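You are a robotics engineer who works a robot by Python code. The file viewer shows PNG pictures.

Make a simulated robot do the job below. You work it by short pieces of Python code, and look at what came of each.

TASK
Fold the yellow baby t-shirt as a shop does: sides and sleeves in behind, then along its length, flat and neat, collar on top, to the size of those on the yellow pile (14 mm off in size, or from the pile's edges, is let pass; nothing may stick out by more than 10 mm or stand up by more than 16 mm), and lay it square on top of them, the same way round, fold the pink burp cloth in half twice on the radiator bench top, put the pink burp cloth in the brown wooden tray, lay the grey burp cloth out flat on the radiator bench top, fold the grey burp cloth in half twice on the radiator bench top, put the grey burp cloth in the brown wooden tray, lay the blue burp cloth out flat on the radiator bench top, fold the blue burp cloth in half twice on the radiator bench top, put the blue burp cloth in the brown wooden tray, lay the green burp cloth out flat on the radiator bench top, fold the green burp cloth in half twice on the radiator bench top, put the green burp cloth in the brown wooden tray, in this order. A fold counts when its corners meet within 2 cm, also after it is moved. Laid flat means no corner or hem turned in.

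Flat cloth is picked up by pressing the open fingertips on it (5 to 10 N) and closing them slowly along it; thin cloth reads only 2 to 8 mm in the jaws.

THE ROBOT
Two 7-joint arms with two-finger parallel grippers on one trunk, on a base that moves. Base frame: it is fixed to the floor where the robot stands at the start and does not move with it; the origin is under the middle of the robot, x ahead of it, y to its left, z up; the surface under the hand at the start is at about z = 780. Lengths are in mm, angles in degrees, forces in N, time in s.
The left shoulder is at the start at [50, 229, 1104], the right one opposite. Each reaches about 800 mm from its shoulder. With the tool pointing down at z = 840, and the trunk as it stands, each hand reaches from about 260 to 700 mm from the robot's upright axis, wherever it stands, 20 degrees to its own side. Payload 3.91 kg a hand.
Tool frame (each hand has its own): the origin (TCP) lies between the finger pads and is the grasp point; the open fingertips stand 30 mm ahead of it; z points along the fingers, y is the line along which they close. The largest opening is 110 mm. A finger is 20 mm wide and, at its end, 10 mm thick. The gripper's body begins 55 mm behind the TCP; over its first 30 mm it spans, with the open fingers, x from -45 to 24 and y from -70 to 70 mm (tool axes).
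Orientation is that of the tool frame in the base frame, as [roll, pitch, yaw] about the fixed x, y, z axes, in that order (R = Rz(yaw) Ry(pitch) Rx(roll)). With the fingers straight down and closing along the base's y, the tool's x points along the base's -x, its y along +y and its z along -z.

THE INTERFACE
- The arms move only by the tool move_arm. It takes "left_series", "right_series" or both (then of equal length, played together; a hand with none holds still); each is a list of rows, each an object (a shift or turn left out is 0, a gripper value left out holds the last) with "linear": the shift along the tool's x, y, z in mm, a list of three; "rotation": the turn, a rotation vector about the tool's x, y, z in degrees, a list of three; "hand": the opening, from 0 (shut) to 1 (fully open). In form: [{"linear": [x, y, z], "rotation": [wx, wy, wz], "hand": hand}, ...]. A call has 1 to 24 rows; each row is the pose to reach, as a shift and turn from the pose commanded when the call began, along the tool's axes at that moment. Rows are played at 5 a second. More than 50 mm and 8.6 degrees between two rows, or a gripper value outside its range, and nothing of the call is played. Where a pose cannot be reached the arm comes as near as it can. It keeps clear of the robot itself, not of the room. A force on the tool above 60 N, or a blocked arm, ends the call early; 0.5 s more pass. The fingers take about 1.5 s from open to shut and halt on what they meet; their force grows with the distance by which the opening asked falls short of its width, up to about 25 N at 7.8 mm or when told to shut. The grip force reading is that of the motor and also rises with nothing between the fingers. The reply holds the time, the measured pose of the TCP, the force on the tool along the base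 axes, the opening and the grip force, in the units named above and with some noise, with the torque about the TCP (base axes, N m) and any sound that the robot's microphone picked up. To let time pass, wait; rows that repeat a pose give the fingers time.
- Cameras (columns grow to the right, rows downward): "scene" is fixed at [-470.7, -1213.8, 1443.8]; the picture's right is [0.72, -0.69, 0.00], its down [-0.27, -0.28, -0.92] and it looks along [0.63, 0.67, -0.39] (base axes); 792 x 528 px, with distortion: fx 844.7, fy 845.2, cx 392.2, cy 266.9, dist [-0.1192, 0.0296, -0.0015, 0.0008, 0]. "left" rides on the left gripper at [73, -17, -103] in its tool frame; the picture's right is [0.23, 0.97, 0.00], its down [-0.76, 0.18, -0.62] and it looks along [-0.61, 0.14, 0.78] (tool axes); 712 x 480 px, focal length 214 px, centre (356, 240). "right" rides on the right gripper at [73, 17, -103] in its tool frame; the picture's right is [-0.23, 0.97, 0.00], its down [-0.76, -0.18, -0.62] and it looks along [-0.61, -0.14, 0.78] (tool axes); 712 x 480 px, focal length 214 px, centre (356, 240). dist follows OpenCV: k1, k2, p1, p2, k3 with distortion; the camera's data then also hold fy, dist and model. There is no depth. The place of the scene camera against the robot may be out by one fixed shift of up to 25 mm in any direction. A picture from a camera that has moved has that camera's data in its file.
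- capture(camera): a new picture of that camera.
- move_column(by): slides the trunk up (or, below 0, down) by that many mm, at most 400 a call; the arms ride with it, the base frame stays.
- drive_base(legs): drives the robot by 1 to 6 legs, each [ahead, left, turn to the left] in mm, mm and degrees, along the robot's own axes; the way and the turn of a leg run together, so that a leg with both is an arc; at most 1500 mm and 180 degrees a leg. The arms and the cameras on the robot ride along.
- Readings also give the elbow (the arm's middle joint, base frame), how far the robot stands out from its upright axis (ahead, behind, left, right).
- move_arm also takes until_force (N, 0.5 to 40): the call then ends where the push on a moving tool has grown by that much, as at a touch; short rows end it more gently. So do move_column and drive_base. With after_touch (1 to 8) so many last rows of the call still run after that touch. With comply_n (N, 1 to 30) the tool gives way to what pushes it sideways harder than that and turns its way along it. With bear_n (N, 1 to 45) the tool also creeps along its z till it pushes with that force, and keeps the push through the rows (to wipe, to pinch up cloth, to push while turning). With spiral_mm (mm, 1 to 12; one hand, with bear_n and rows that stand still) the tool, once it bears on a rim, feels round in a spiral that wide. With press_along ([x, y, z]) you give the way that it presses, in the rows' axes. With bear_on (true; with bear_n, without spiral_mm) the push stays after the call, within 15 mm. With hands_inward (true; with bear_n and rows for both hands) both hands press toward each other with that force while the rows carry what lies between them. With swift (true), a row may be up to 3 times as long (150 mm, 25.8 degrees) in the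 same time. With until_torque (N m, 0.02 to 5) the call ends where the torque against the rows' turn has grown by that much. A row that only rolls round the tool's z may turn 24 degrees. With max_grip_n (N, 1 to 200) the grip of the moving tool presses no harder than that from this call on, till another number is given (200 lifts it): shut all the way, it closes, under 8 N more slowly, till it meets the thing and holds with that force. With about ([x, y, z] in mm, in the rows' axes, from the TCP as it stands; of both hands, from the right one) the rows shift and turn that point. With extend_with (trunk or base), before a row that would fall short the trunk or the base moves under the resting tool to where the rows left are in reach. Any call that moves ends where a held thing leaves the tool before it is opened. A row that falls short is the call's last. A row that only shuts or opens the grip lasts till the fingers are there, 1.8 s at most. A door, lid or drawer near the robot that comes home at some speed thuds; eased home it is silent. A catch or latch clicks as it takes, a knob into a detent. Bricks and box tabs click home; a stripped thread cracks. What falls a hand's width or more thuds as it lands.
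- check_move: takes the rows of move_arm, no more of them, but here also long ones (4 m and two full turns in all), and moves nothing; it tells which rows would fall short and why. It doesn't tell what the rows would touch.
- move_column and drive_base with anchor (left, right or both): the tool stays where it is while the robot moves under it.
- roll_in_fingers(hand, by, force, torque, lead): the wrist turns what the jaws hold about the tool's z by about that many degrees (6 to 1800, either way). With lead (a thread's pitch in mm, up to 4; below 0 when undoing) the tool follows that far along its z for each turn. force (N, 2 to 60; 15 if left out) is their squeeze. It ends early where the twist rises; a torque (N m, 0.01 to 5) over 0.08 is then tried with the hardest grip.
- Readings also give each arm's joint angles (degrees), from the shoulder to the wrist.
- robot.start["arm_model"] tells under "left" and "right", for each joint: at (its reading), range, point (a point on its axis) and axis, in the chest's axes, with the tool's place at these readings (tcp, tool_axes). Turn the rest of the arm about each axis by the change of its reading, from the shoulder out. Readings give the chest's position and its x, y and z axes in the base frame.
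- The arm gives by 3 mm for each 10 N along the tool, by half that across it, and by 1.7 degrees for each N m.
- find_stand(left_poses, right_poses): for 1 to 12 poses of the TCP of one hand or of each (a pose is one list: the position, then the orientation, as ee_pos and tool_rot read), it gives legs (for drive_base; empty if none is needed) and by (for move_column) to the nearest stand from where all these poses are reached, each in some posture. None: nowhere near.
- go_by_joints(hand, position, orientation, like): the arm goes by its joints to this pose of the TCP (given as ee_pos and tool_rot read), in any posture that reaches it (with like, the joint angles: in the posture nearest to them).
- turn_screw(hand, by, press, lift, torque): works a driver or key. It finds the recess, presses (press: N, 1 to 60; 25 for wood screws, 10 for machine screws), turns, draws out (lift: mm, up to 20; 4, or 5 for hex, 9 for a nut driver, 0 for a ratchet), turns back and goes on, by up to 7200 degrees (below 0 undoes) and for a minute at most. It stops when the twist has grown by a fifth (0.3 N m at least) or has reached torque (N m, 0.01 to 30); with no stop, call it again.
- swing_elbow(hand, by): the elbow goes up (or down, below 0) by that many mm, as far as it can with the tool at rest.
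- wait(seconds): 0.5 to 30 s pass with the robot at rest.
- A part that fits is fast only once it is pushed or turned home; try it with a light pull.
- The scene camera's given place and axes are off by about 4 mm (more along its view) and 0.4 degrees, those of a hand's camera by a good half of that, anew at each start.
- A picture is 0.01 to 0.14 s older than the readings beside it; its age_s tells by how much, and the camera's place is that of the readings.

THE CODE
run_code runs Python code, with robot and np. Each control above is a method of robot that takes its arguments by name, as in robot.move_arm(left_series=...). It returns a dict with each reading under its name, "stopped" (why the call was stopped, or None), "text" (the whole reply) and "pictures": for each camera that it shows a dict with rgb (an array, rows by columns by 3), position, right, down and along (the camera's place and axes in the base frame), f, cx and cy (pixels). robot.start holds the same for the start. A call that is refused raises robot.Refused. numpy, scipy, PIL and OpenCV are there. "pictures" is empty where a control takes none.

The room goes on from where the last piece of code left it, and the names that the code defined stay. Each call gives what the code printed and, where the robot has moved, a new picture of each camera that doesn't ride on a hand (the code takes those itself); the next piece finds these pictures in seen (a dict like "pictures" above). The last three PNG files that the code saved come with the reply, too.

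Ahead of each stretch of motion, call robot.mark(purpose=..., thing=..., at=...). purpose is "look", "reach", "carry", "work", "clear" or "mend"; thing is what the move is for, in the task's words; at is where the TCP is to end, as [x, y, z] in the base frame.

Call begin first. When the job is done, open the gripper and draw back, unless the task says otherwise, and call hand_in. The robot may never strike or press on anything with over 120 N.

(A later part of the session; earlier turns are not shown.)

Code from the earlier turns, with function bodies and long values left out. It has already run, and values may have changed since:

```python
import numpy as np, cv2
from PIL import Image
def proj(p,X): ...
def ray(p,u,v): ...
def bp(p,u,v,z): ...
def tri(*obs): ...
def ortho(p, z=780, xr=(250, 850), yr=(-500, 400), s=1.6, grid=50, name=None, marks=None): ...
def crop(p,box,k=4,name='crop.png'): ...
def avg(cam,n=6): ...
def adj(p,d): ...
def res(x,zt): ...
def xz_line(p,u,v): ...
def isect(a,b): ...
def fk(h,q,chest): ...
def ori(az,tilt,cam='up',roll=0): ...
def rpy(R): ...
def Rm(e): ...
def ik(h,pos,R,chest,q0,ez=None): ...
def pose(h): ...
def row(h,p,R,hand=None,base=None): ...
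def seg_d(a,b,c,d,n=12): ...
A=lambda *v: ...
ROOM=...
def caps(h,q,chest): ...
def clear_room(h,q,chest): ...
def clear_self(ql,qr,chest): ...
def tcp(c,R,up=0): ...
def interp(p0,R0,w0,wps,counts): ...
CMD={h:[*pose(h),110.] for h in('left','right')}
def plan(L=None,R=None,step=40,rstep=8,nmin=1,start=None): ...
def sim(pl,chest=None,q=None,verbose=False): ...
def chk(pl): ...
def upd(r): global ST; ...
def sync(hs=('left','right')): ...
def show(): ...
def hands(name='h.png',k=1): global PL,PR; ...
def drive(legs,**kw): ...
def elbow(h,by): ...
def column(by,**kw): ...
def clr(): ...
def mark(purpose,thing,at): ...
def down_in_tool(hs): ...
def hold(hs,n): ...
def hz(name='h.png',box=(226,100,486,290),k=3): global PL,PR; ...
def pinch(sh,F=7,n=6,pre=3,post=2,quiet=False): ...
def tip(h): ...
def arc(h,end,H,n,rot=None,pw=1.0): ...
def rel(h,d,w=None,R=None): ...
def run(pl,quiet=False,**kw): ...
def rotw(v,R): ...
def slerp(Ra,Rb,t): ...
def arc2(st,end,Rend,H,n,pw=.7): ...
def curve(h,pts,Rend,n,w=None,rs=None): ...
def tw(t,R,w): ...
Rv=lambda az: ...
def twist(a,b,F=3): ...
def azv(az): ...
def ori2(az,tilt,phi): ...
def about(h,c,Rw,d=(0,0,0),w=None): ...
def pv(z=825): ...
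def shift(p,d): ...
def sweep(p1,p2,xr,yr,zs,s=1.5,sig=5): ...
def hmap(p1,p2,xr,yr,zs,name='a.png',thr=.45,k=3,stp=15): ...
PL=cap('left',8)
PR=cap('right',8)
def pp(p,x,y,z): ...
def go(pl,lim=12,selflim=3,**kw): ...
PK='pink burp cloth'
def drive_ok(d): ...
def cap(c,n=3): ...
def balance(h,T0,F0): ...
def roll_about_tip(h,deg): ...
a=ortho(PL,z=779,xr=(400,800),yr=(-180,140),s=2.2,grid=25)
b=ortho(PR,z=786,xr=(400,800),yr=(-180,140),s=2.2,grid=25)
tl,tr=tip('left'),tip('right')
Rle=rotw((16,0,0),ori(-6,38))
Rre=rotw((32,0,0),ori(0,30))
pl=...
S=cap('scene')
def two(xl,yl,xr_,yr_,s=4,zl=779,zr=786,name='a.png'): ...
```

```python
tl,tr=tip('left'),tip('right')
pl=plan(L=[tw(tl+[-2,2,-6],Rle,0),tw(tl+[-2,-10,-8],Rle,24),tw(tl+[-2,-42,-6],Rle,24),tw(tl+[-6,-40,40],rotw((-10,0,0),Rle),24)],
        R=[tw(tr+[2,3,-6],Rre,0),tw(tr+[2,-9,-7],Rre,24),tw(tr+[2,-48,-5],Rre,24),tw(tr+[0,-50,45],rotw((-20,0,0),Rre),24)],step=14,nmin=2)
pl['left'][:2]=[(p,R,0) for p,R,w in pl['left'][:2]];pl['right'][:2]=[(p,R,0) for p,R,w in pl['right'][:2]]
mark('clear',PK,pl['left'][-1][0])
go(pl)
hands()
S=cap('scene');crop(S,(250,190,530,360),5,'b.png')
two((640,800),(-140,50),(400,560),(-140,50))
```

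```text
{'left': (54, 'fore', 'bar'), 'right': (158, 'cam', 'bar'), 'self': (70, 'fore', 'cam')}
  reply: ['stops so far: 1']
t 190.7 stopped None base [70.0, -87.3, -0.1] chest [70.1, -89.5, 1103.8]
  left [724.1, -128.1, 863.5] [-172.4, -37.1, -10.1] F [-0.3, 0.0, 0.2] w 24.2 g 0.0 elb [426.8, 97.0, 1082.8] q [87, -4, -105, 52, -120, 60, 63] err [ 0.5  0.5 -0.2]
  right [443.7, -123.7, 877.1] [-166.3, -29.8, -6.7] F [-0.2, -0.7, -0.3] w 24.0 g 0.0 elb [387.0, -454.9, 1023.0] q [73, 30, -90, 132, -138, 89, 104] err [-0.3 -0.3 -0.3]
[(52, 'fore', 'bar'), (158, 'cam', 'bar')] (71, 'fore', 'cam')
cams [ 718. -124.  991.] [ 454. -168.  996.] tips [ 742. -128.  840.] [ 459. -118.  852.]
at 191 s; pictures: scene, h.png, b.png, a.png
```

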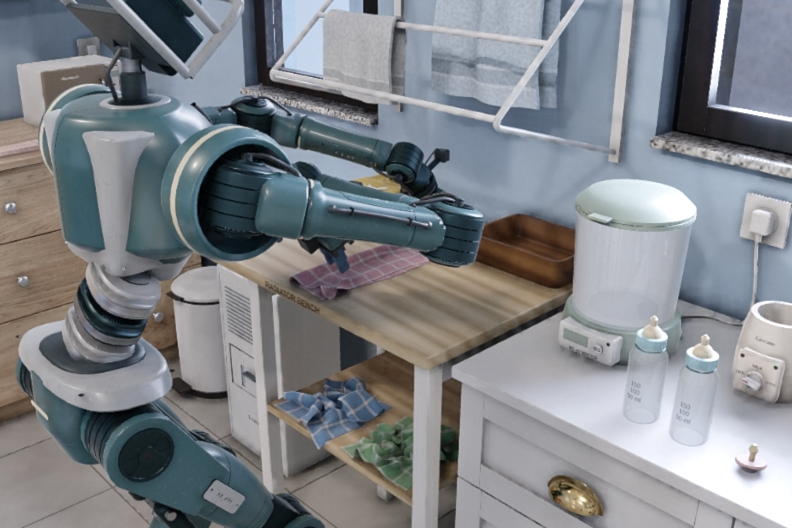

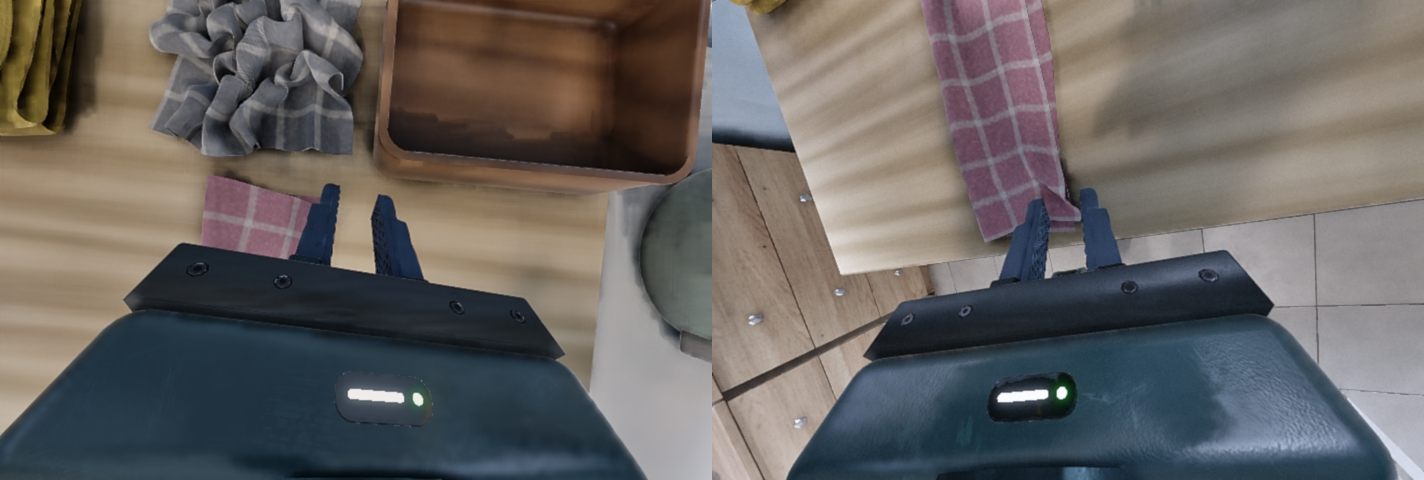

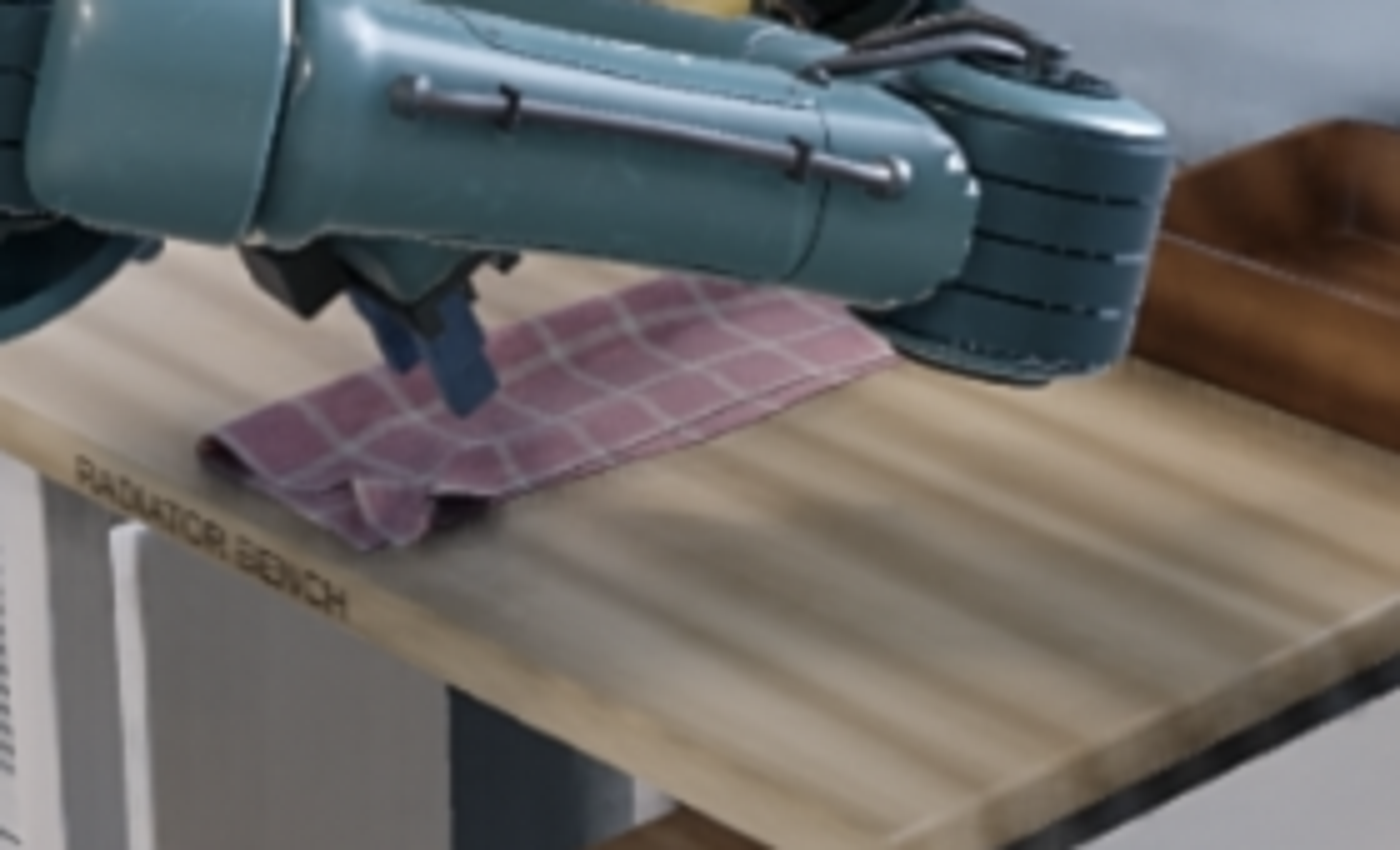

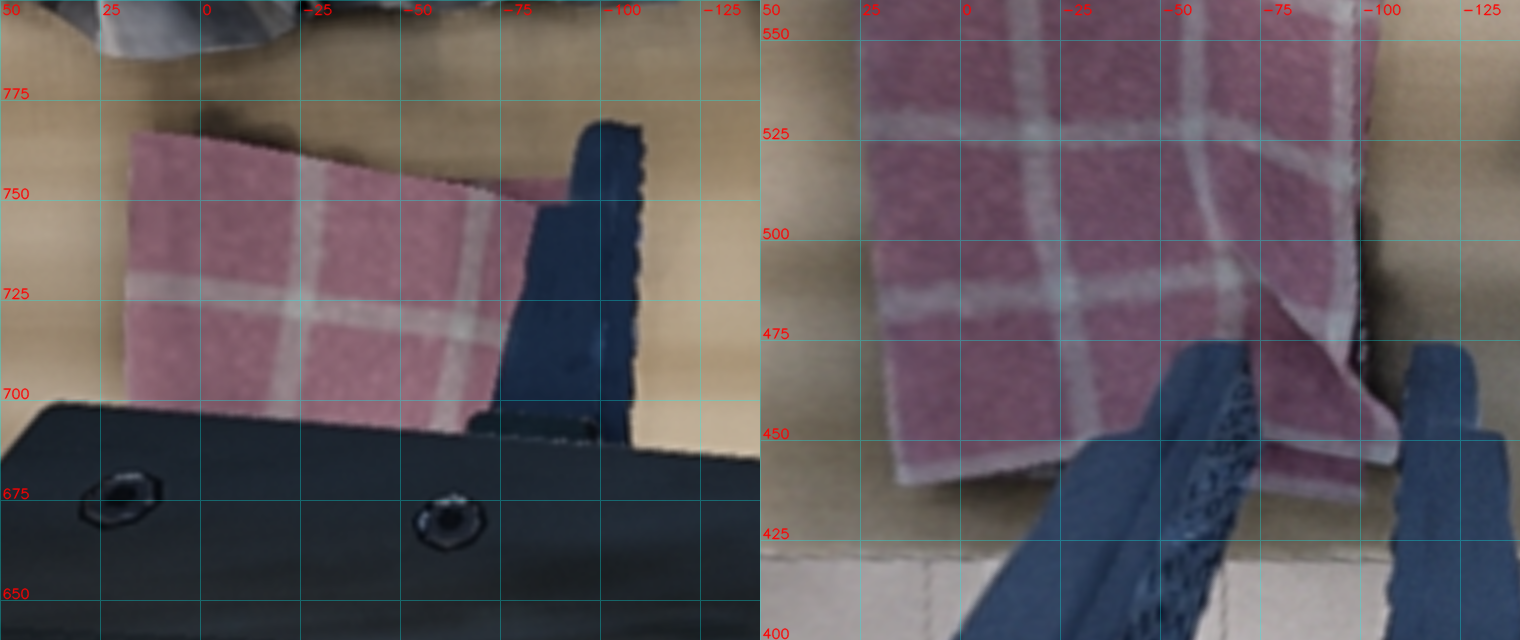

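```python
PR=cap('right',8);crop(PR,(240,130,420,260),8,'a.png')
S=cap('scene',8);crop(S,(285,265,375,310),16,'b.png')
```

```text
at 191 s; pictures: a.png, b.png
```

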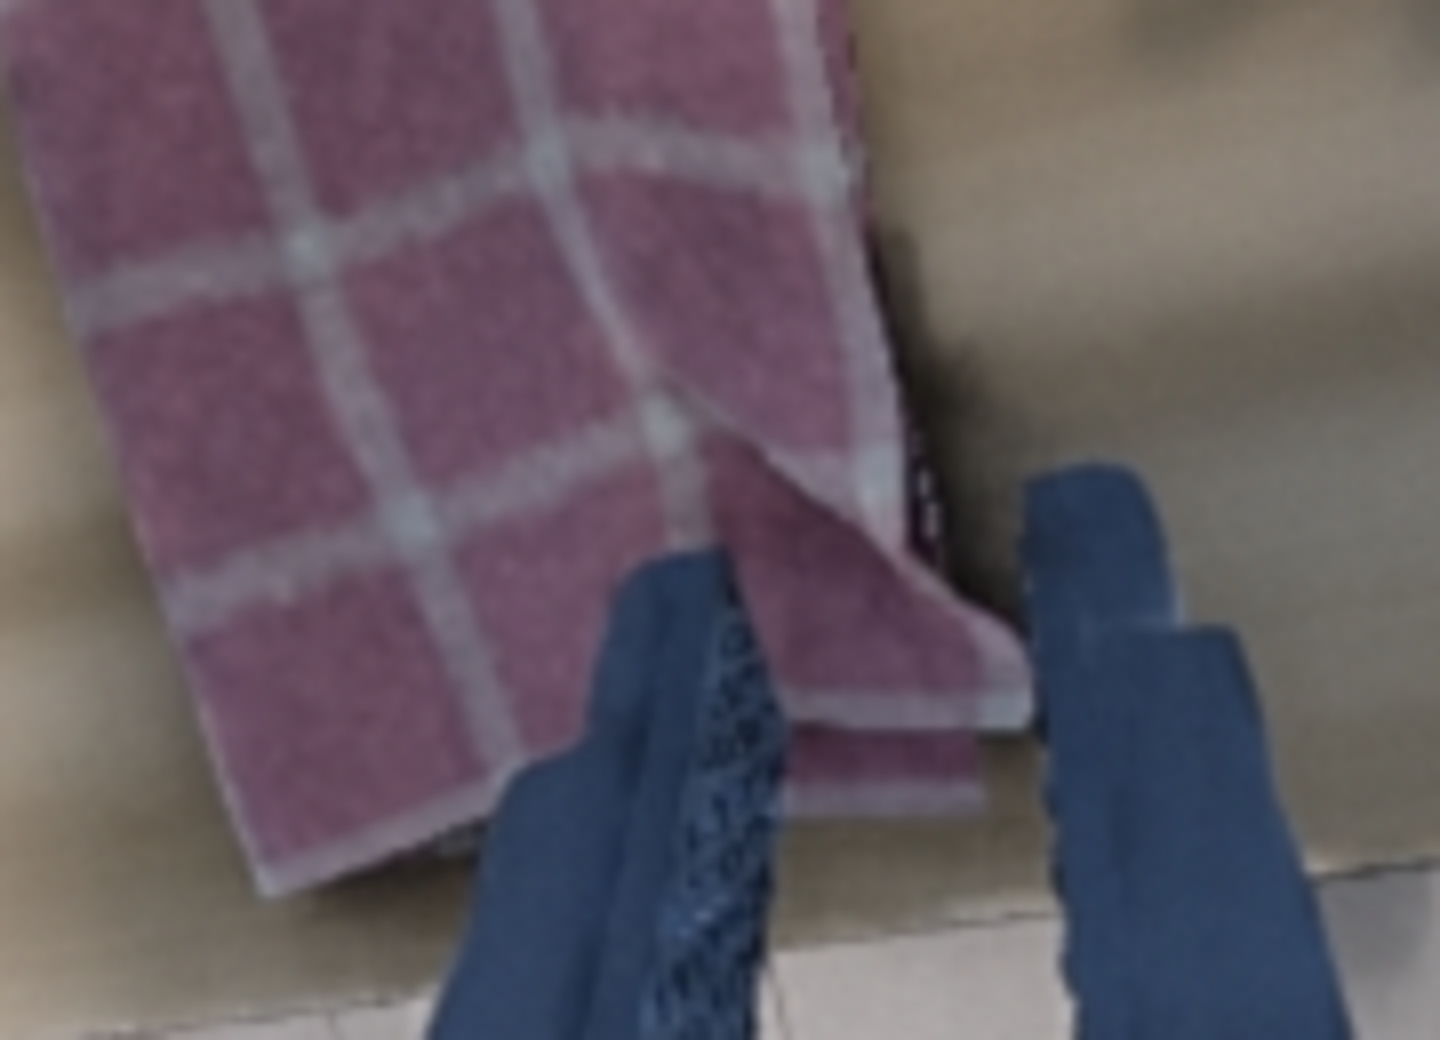

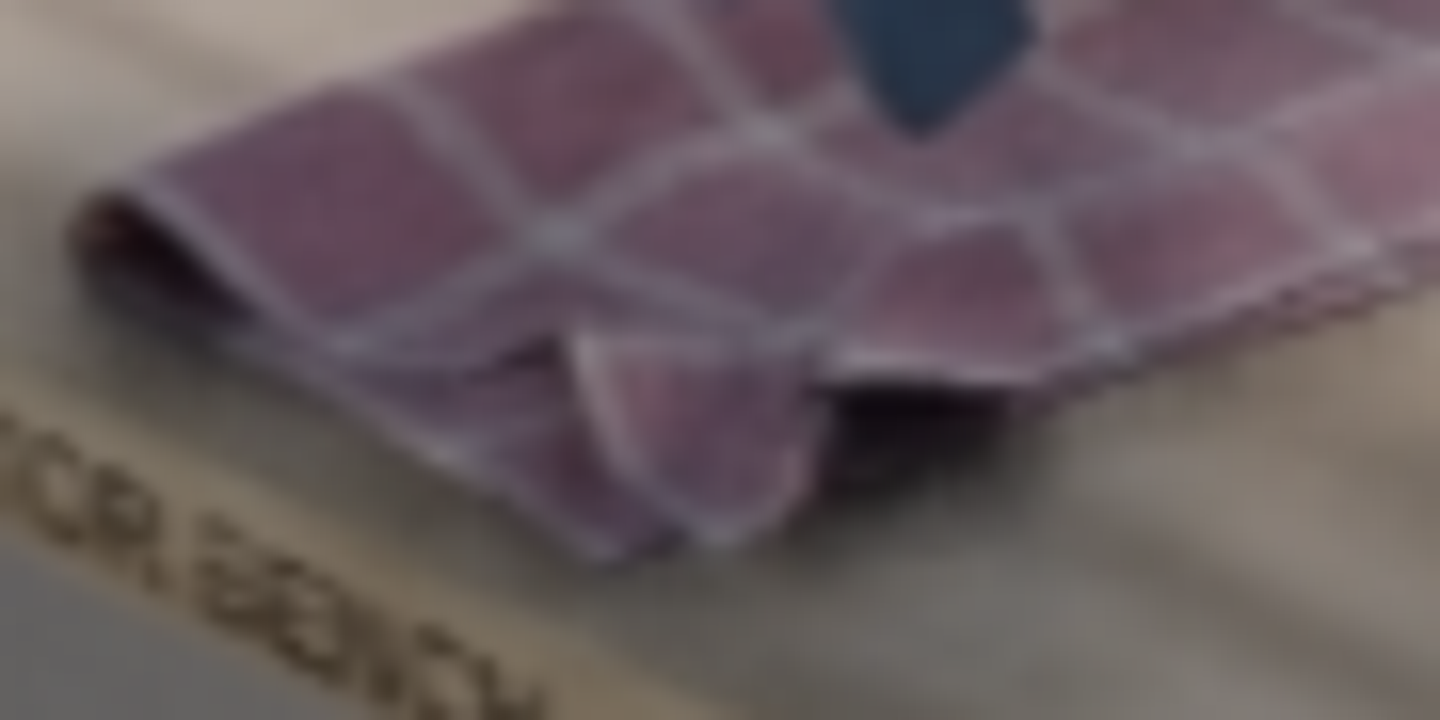

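```python
Rr=ori(0,20)
mark('mend',PK,tcp((438,-113),Rr))
go(plan(R=[(tcp((452,-113),Rr,22),Rr,0),(tcp((452,-113),Rr,7),Rr,0)],step=15),quiet=True)
p,R,w=CMD['right']
run({'right':[(p,R,0)]*4+[(p+A(-d,0,0),R,0) for d in(3,6,9,12,14)]+[(p+A(-14,0,0),R,0)]},bear_n=3,press_along=down_in_tool(['right']))
hands()
two((640,800),(-140,50),(400,560),(-140,50))
S=cap('scene',8);crop(S,(285,265,375,310),16,'b.png')
```

```text
{'right': (142, 'elbow', 'rstrut'), 'self': (49, 'fore', 'cam')}
  reply: ['stops so far: 1']
  reply: ['stops so far: 1']
t 194.9 stopped None base [70.0, -87.3, -0.1] chest [70.1, -89.3, 1103.8]
  left [724.1, -128.2, 863.2] [-172.3, -37.1, -10.2] F [-0.4, 0.0, 0.2] w 24.2 g 0.1 elb [427.1, 97.2, 1082.0] q [87, -4, -105, 52, -120, 60, 63] err [ 0.5  0.4 -0.5]
  right [435.5, -112.8, 815.1] [-179.6, -20.4, 0.0] F [1.2, -0.6, 2.9] w 0.0 g 17.8 elb [397.9, -413.0, 1002.1] q [70, 21, -94, 120, -132, 92, 99] err [0. 0. 0.]
[(53, 'fore', 'bar'), (153, 'elbow', 'rstrut')] (70, 'fore', 'cam')
cams [ 718. -124.  991.] [ 468. -133.  937.] tips [ 742. -128.  840.] [ 446.  -112.6  787. ]
at 195 s; pictures: scene, h.png, a.png, b.png
```

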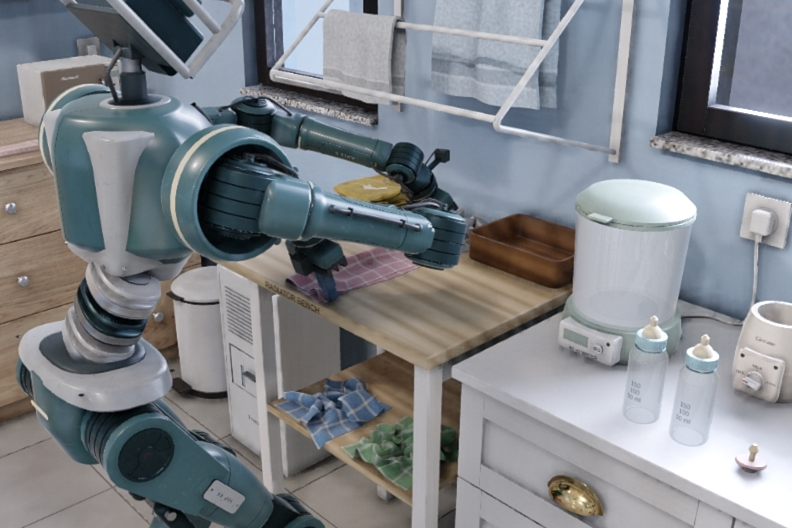

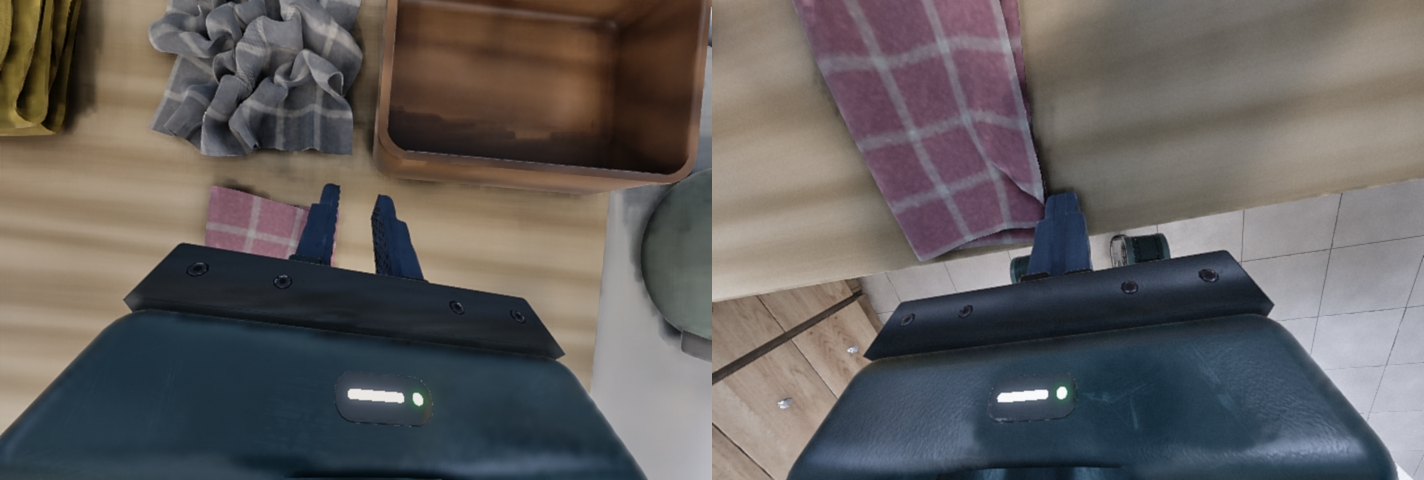

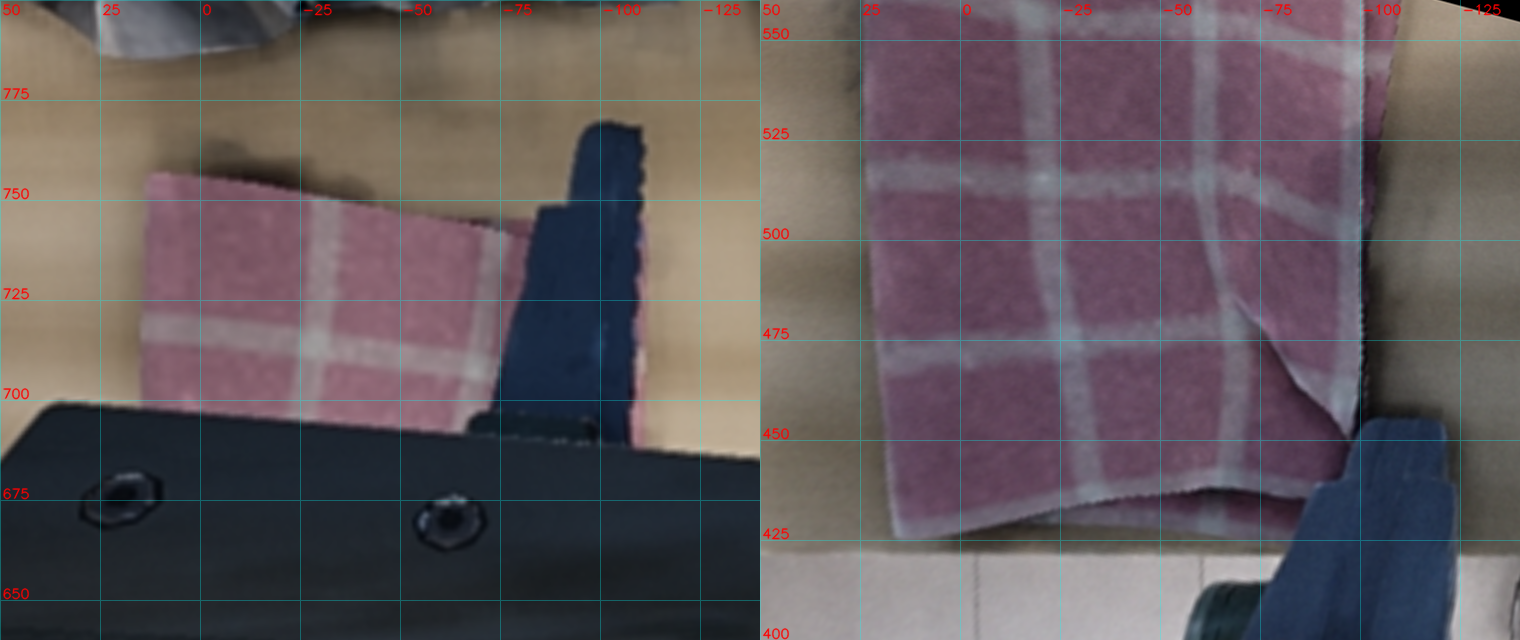

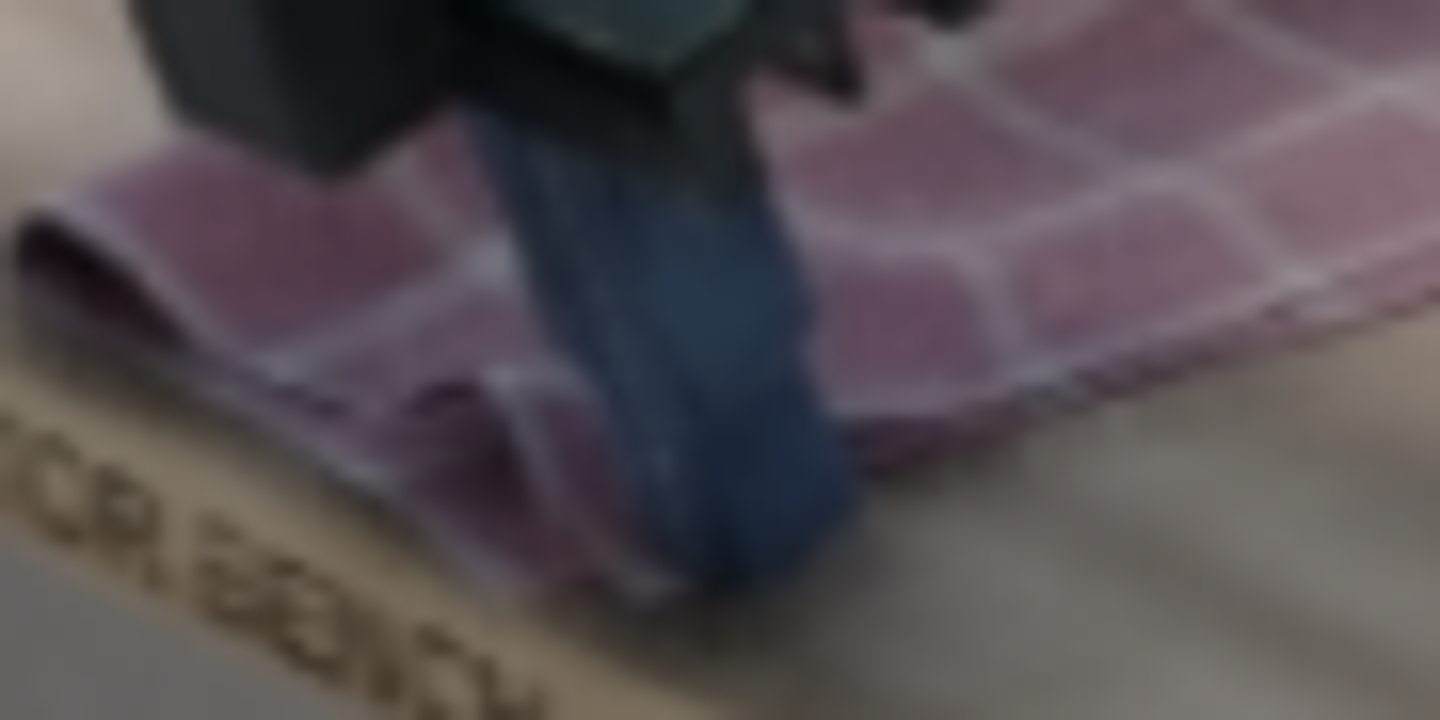

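```python
Rl=ori(-6,38)
mark('mend',PK,tcp((738,-92),Rl))
go(plan(L=[(tcp((722,-92),Rl,20),Rl,0),(tcp((722,-92),Rl,2),Rl,0)],step=15),quiet=True)
p,R,w=CMD['left']
run({'left':[(p,R,0)]*4+[(p+A(d,0,0),R,0) for d in(3,6,9,12,15,18)]+[(p+A(18,0,0),R,0)]},bear_n=4,press_along=down_in_tool(['left']))
hands()
two((640,800),(-140,50),(400,560),(-140,50))
S=cap('scene',8);crop(S,(285,265,375,310),16,'b.png')
```

```text
{'left': (59, 'fore', 'bar'), 'self': (62, 'fore', 'cam')}
  reply: ['stops so far: 1']
  reply: ['stops so far: 1']
t 199.0 stopped None base [70.0, -87.3, -0.1] chest [69.6, -89.4, 1103.8]
  left [727.2, -91.2, 806.9] [-179.8, -38.0, -5.9] F [-2.7, 0.2, 3.9] w 0.0 g 18.1 elb [425.9, 138.0, 1050.9] q [81, 3, -106, 56, -124, 50, 66] err [0. 0. 0.]
  right [435.2, -112.8, 815.1] [-179.7, -20.4, 0.0] F [1.1, -0.5, 3.1] w 0.0 g 18.0 elb [397.9, -413.0, 1002.1] q [70, 21, -94, 120, -132, 92, 99] err [-0.3  0.   0. ]
[(95, 'fore', 'bar'), (154, 'elbow', 'rstrut')] (72, 'fore', 'cam')
cams [721. -74. 933.] [ 467. -133.  937.] tips [745.6 -93.  783.3] [ 446.  -112.6  787. ]
at 199 s; pictures: scene, h.png, a.png, b.png
```

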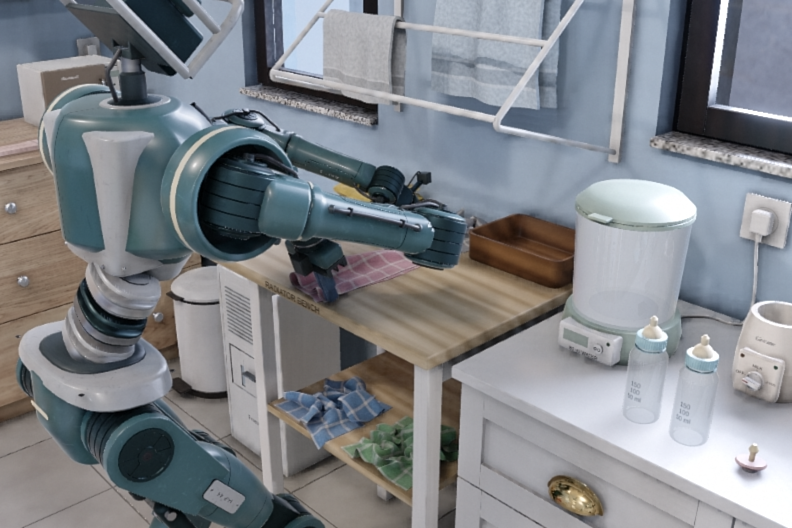

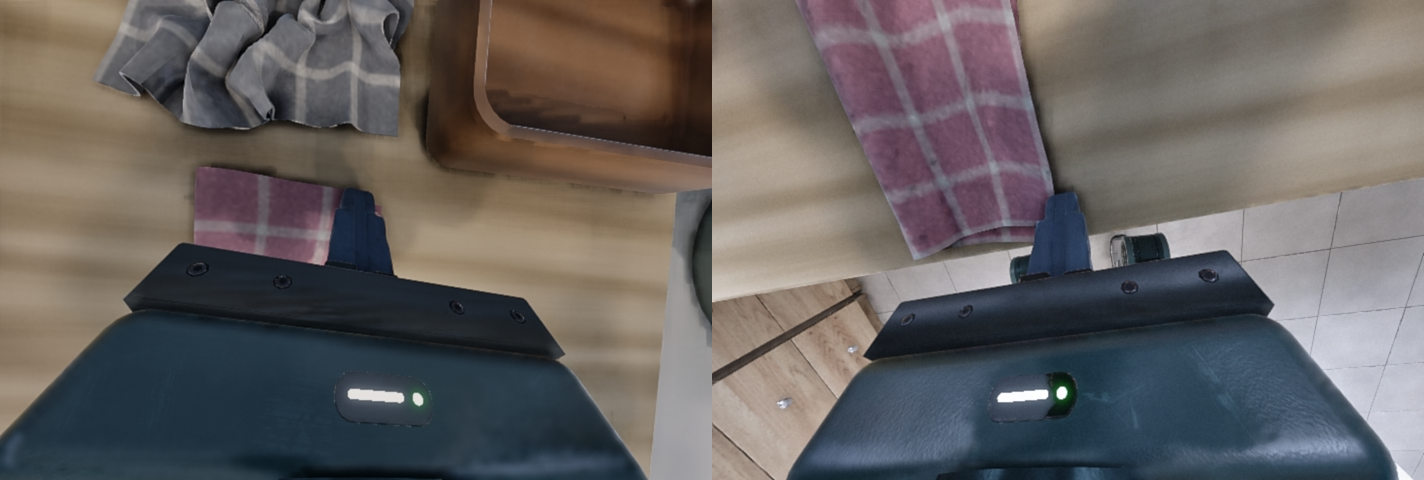

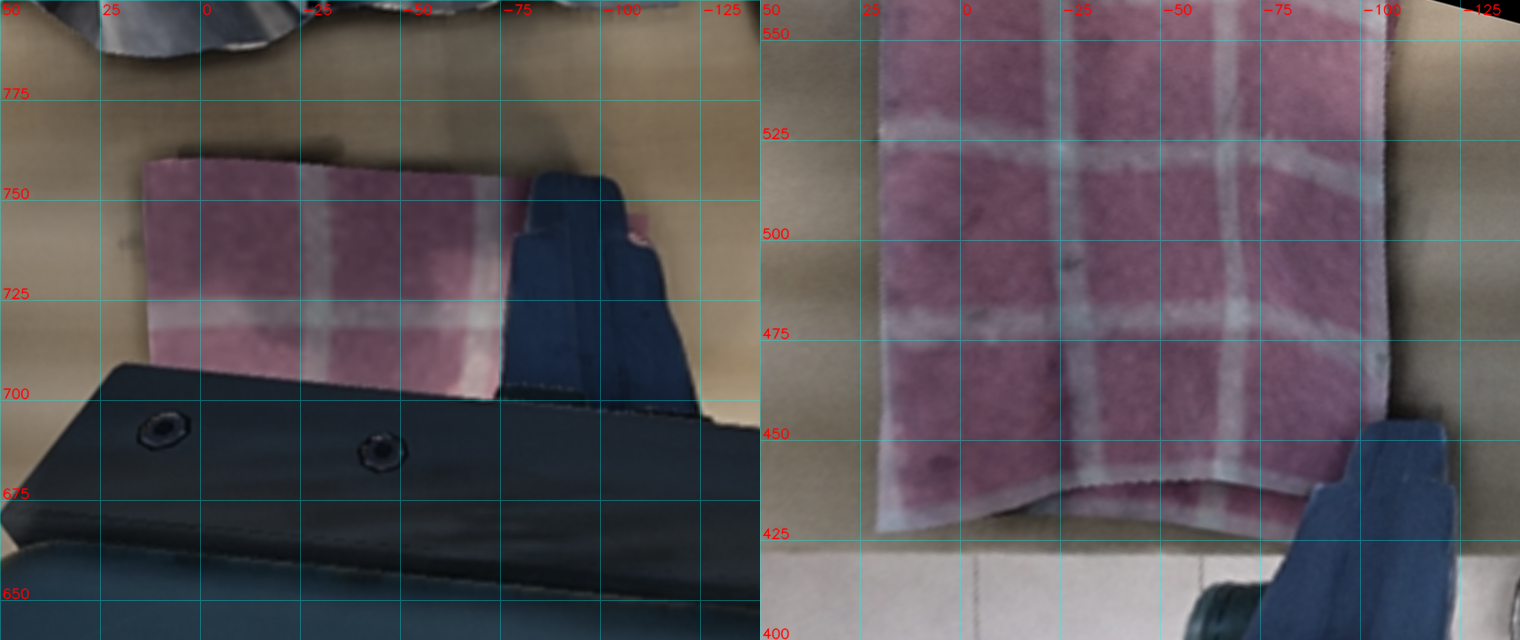

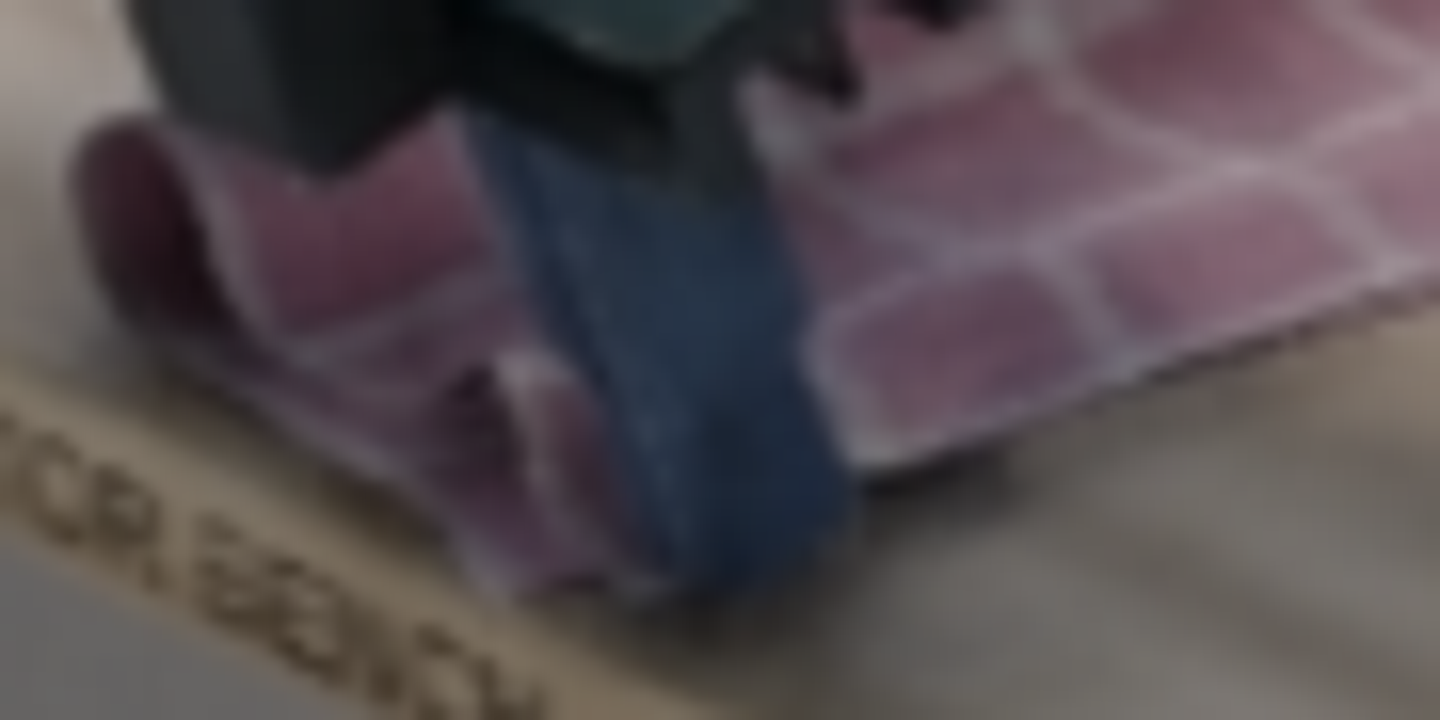

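```python
print(ROOM)
hands();PS=cap('scene');Image.fromarray(PS['rgb']).resize((1584,1056),Image.BICUBIC).save('s.png');show()
```

```text
{'bar': (array([ 586., -368., 1139.]), array([ 586.,  250., 1139.]), 9), 'lstrut': (array([ 586.,  250., 1130.]), array([ 955.,  246., 1025.]), 9), 'rstrut': (array([ 586., -367., 1130.]), array([ 955., -367., 1025.]), 9), 'bar2': (array([ 665., -368., 1265.]), array([ 665.,  250., 1265.]), 9), 'lup': (array([ 586.,  250., 1139.]), array([ 700.,  250., 1320.]), 9), 'rup': (array([ 586., -368., 1139.]), array([ 700., -368., 1320.]), 9), 'steril': (array([ 715., -535.,  800.]), array([ 715., -535.,  960.]), 115), 'towel': (array([ 835., -315., 1135.]), array([ 835.,    0., 1135.]), 30), 'towel2': (array([ 740.,   25., 1117.]), array([ 740.,  225., 1117.]), 32)}
t 199.0 stopped None base [70.0, -87.3, -0.1] chest [69.6, -89.4, 1103.8]
  left [727.2, -91.2, 806.9] [-179.8, -38.0, -5.9] F [-2.7, 0.2, 3.9] w 0.0 g 18.1 elb [425.9, 138.0, 1050.9] q [81, 3, -106, 56, -124, 50, 66] err [0. 0. 0.]
  right [435.2, -112.8, 815.1] [-179.7, -20.4, 0.0] F [1.1, -0.5, 3.1] w 0.0 g 18.0 elb [397.9, -413.0, 1002.1] q [70, 21, -94, 120, -132, 92, 99] err [-0.3  0.   0. ]
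at 199 s; pictures: h.png, s.png
```

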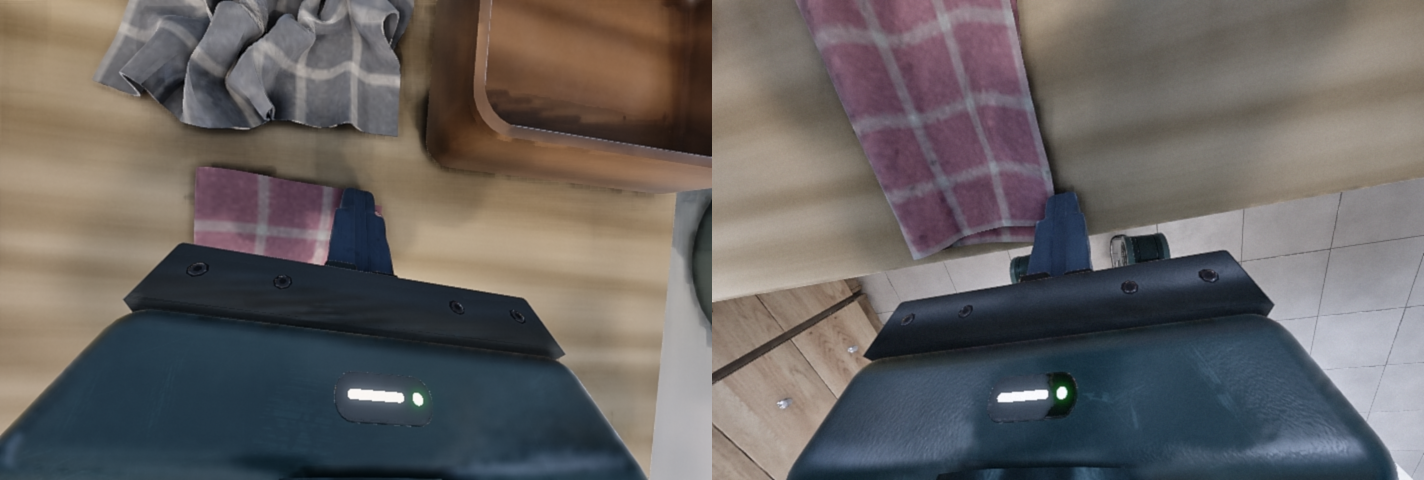

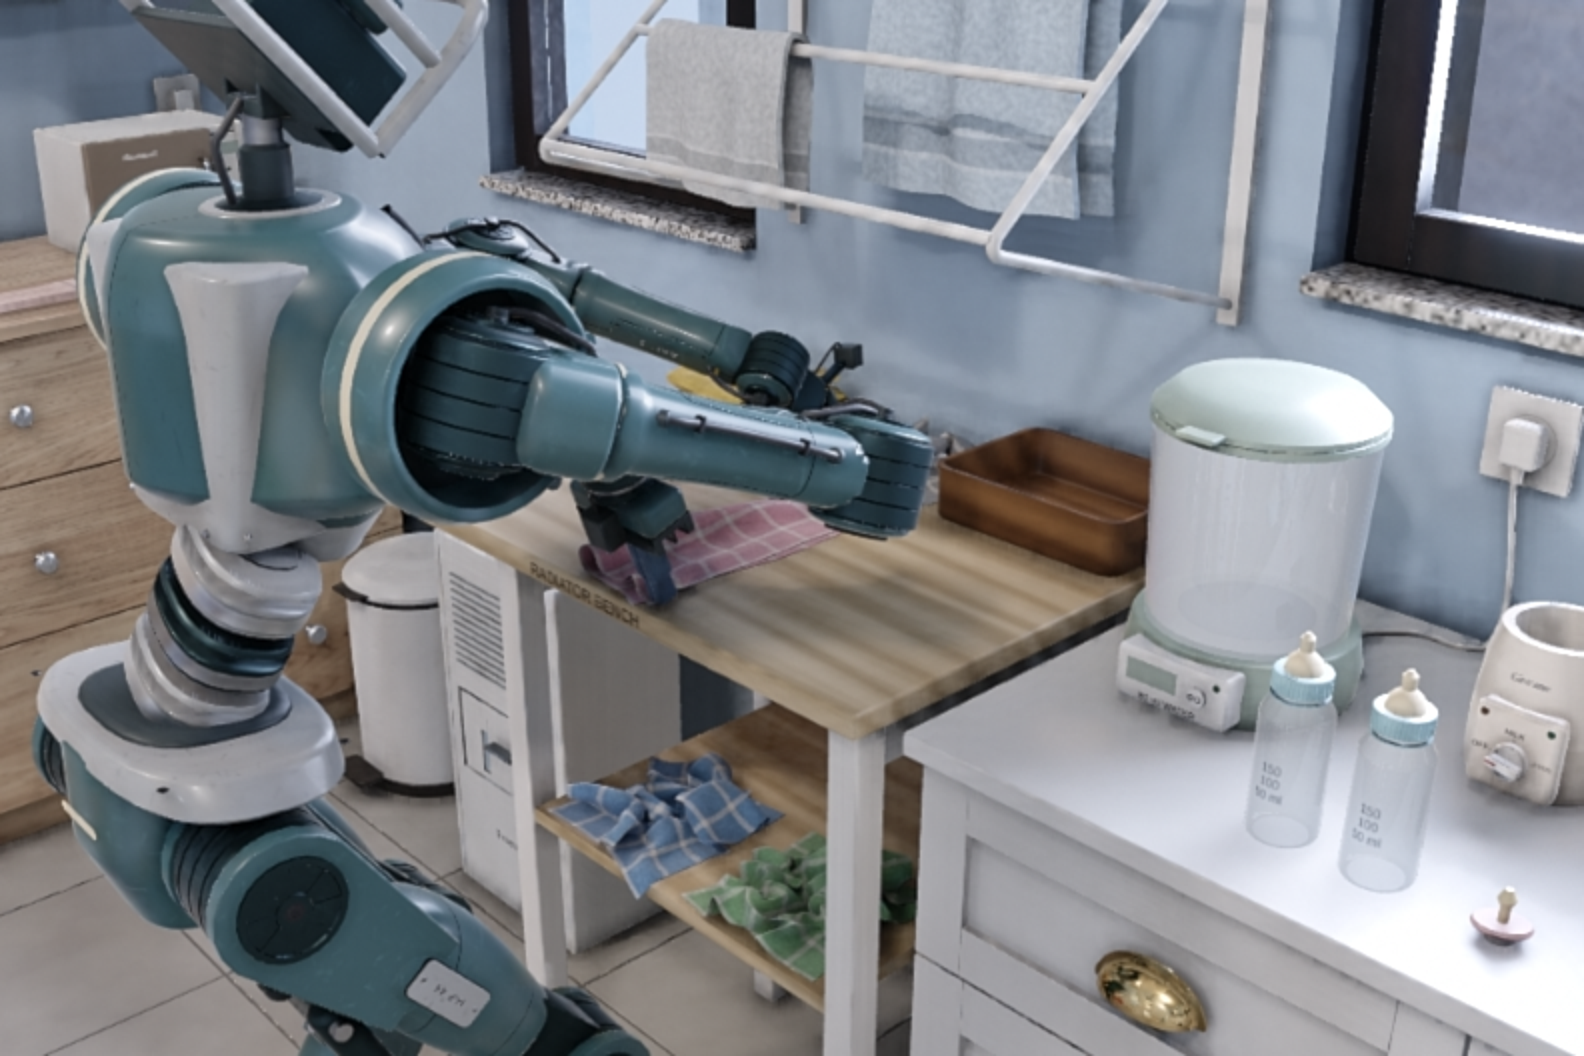

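```python
mark('clear',PK,[470,-120,880])
RL=ori(-25,38);RR=ori(10,22)
pl=plan(L=[rel('left',(-3,0,22),w=0),tw((725,-30,850),RL,28)],R=[rel('right',(0,0,22),w=0),tw((475,-112,850),RR,28)],nmin=2)
go(pl);hands();two((600,800),(-180,60),(390,590),(-170,70),s=3.2)
PS=cap('scene');crop(PS,(270,220,470,330),7,'s.png')
```

```text
{'left': (46, 'fore', 'bar'), 'right': (130, 'cam', 'bar'), 'self': (71, 'fore', 'cam')}
  reply: ['stops so far: 1']
t 200.8 stopped None base [70.0, -87.3, -0.1] chest [70.2, -89.3, 1103.7]
  left [708.6, -21.6, 872.5] [179.6, -38.3, -24.8] F [-0.1, -0.1, -0.1] w 28.5 g 0.1 elb [409.9, 249.9, 1092.1] q [89, 24, -103, 77, -113, 44, 41] err [ 0.3  0.6 -1.1]
  right [464.1, -114.1, 876.6] [179.7, -21.9, 9.9] F [0.2, -0.6, -0.1] w 28.2 g 0.1 elb [405.0, -426.0, 1040.0] q [77, 24, -88, 120, -123, 92, 85] err [ 0.2 -0.1 -1.2]
[(48, 'fore', 'bar'), (131, 'cam', 'bar')] (113, 'wrist', 'cam')
cams [708.  -2. 999.] [ 496. -128.  999.] tips [725. -30. 850.] [ 475. -112.  850.]
at 201 s; pictures: scene, h.png, a.png, s.png
```

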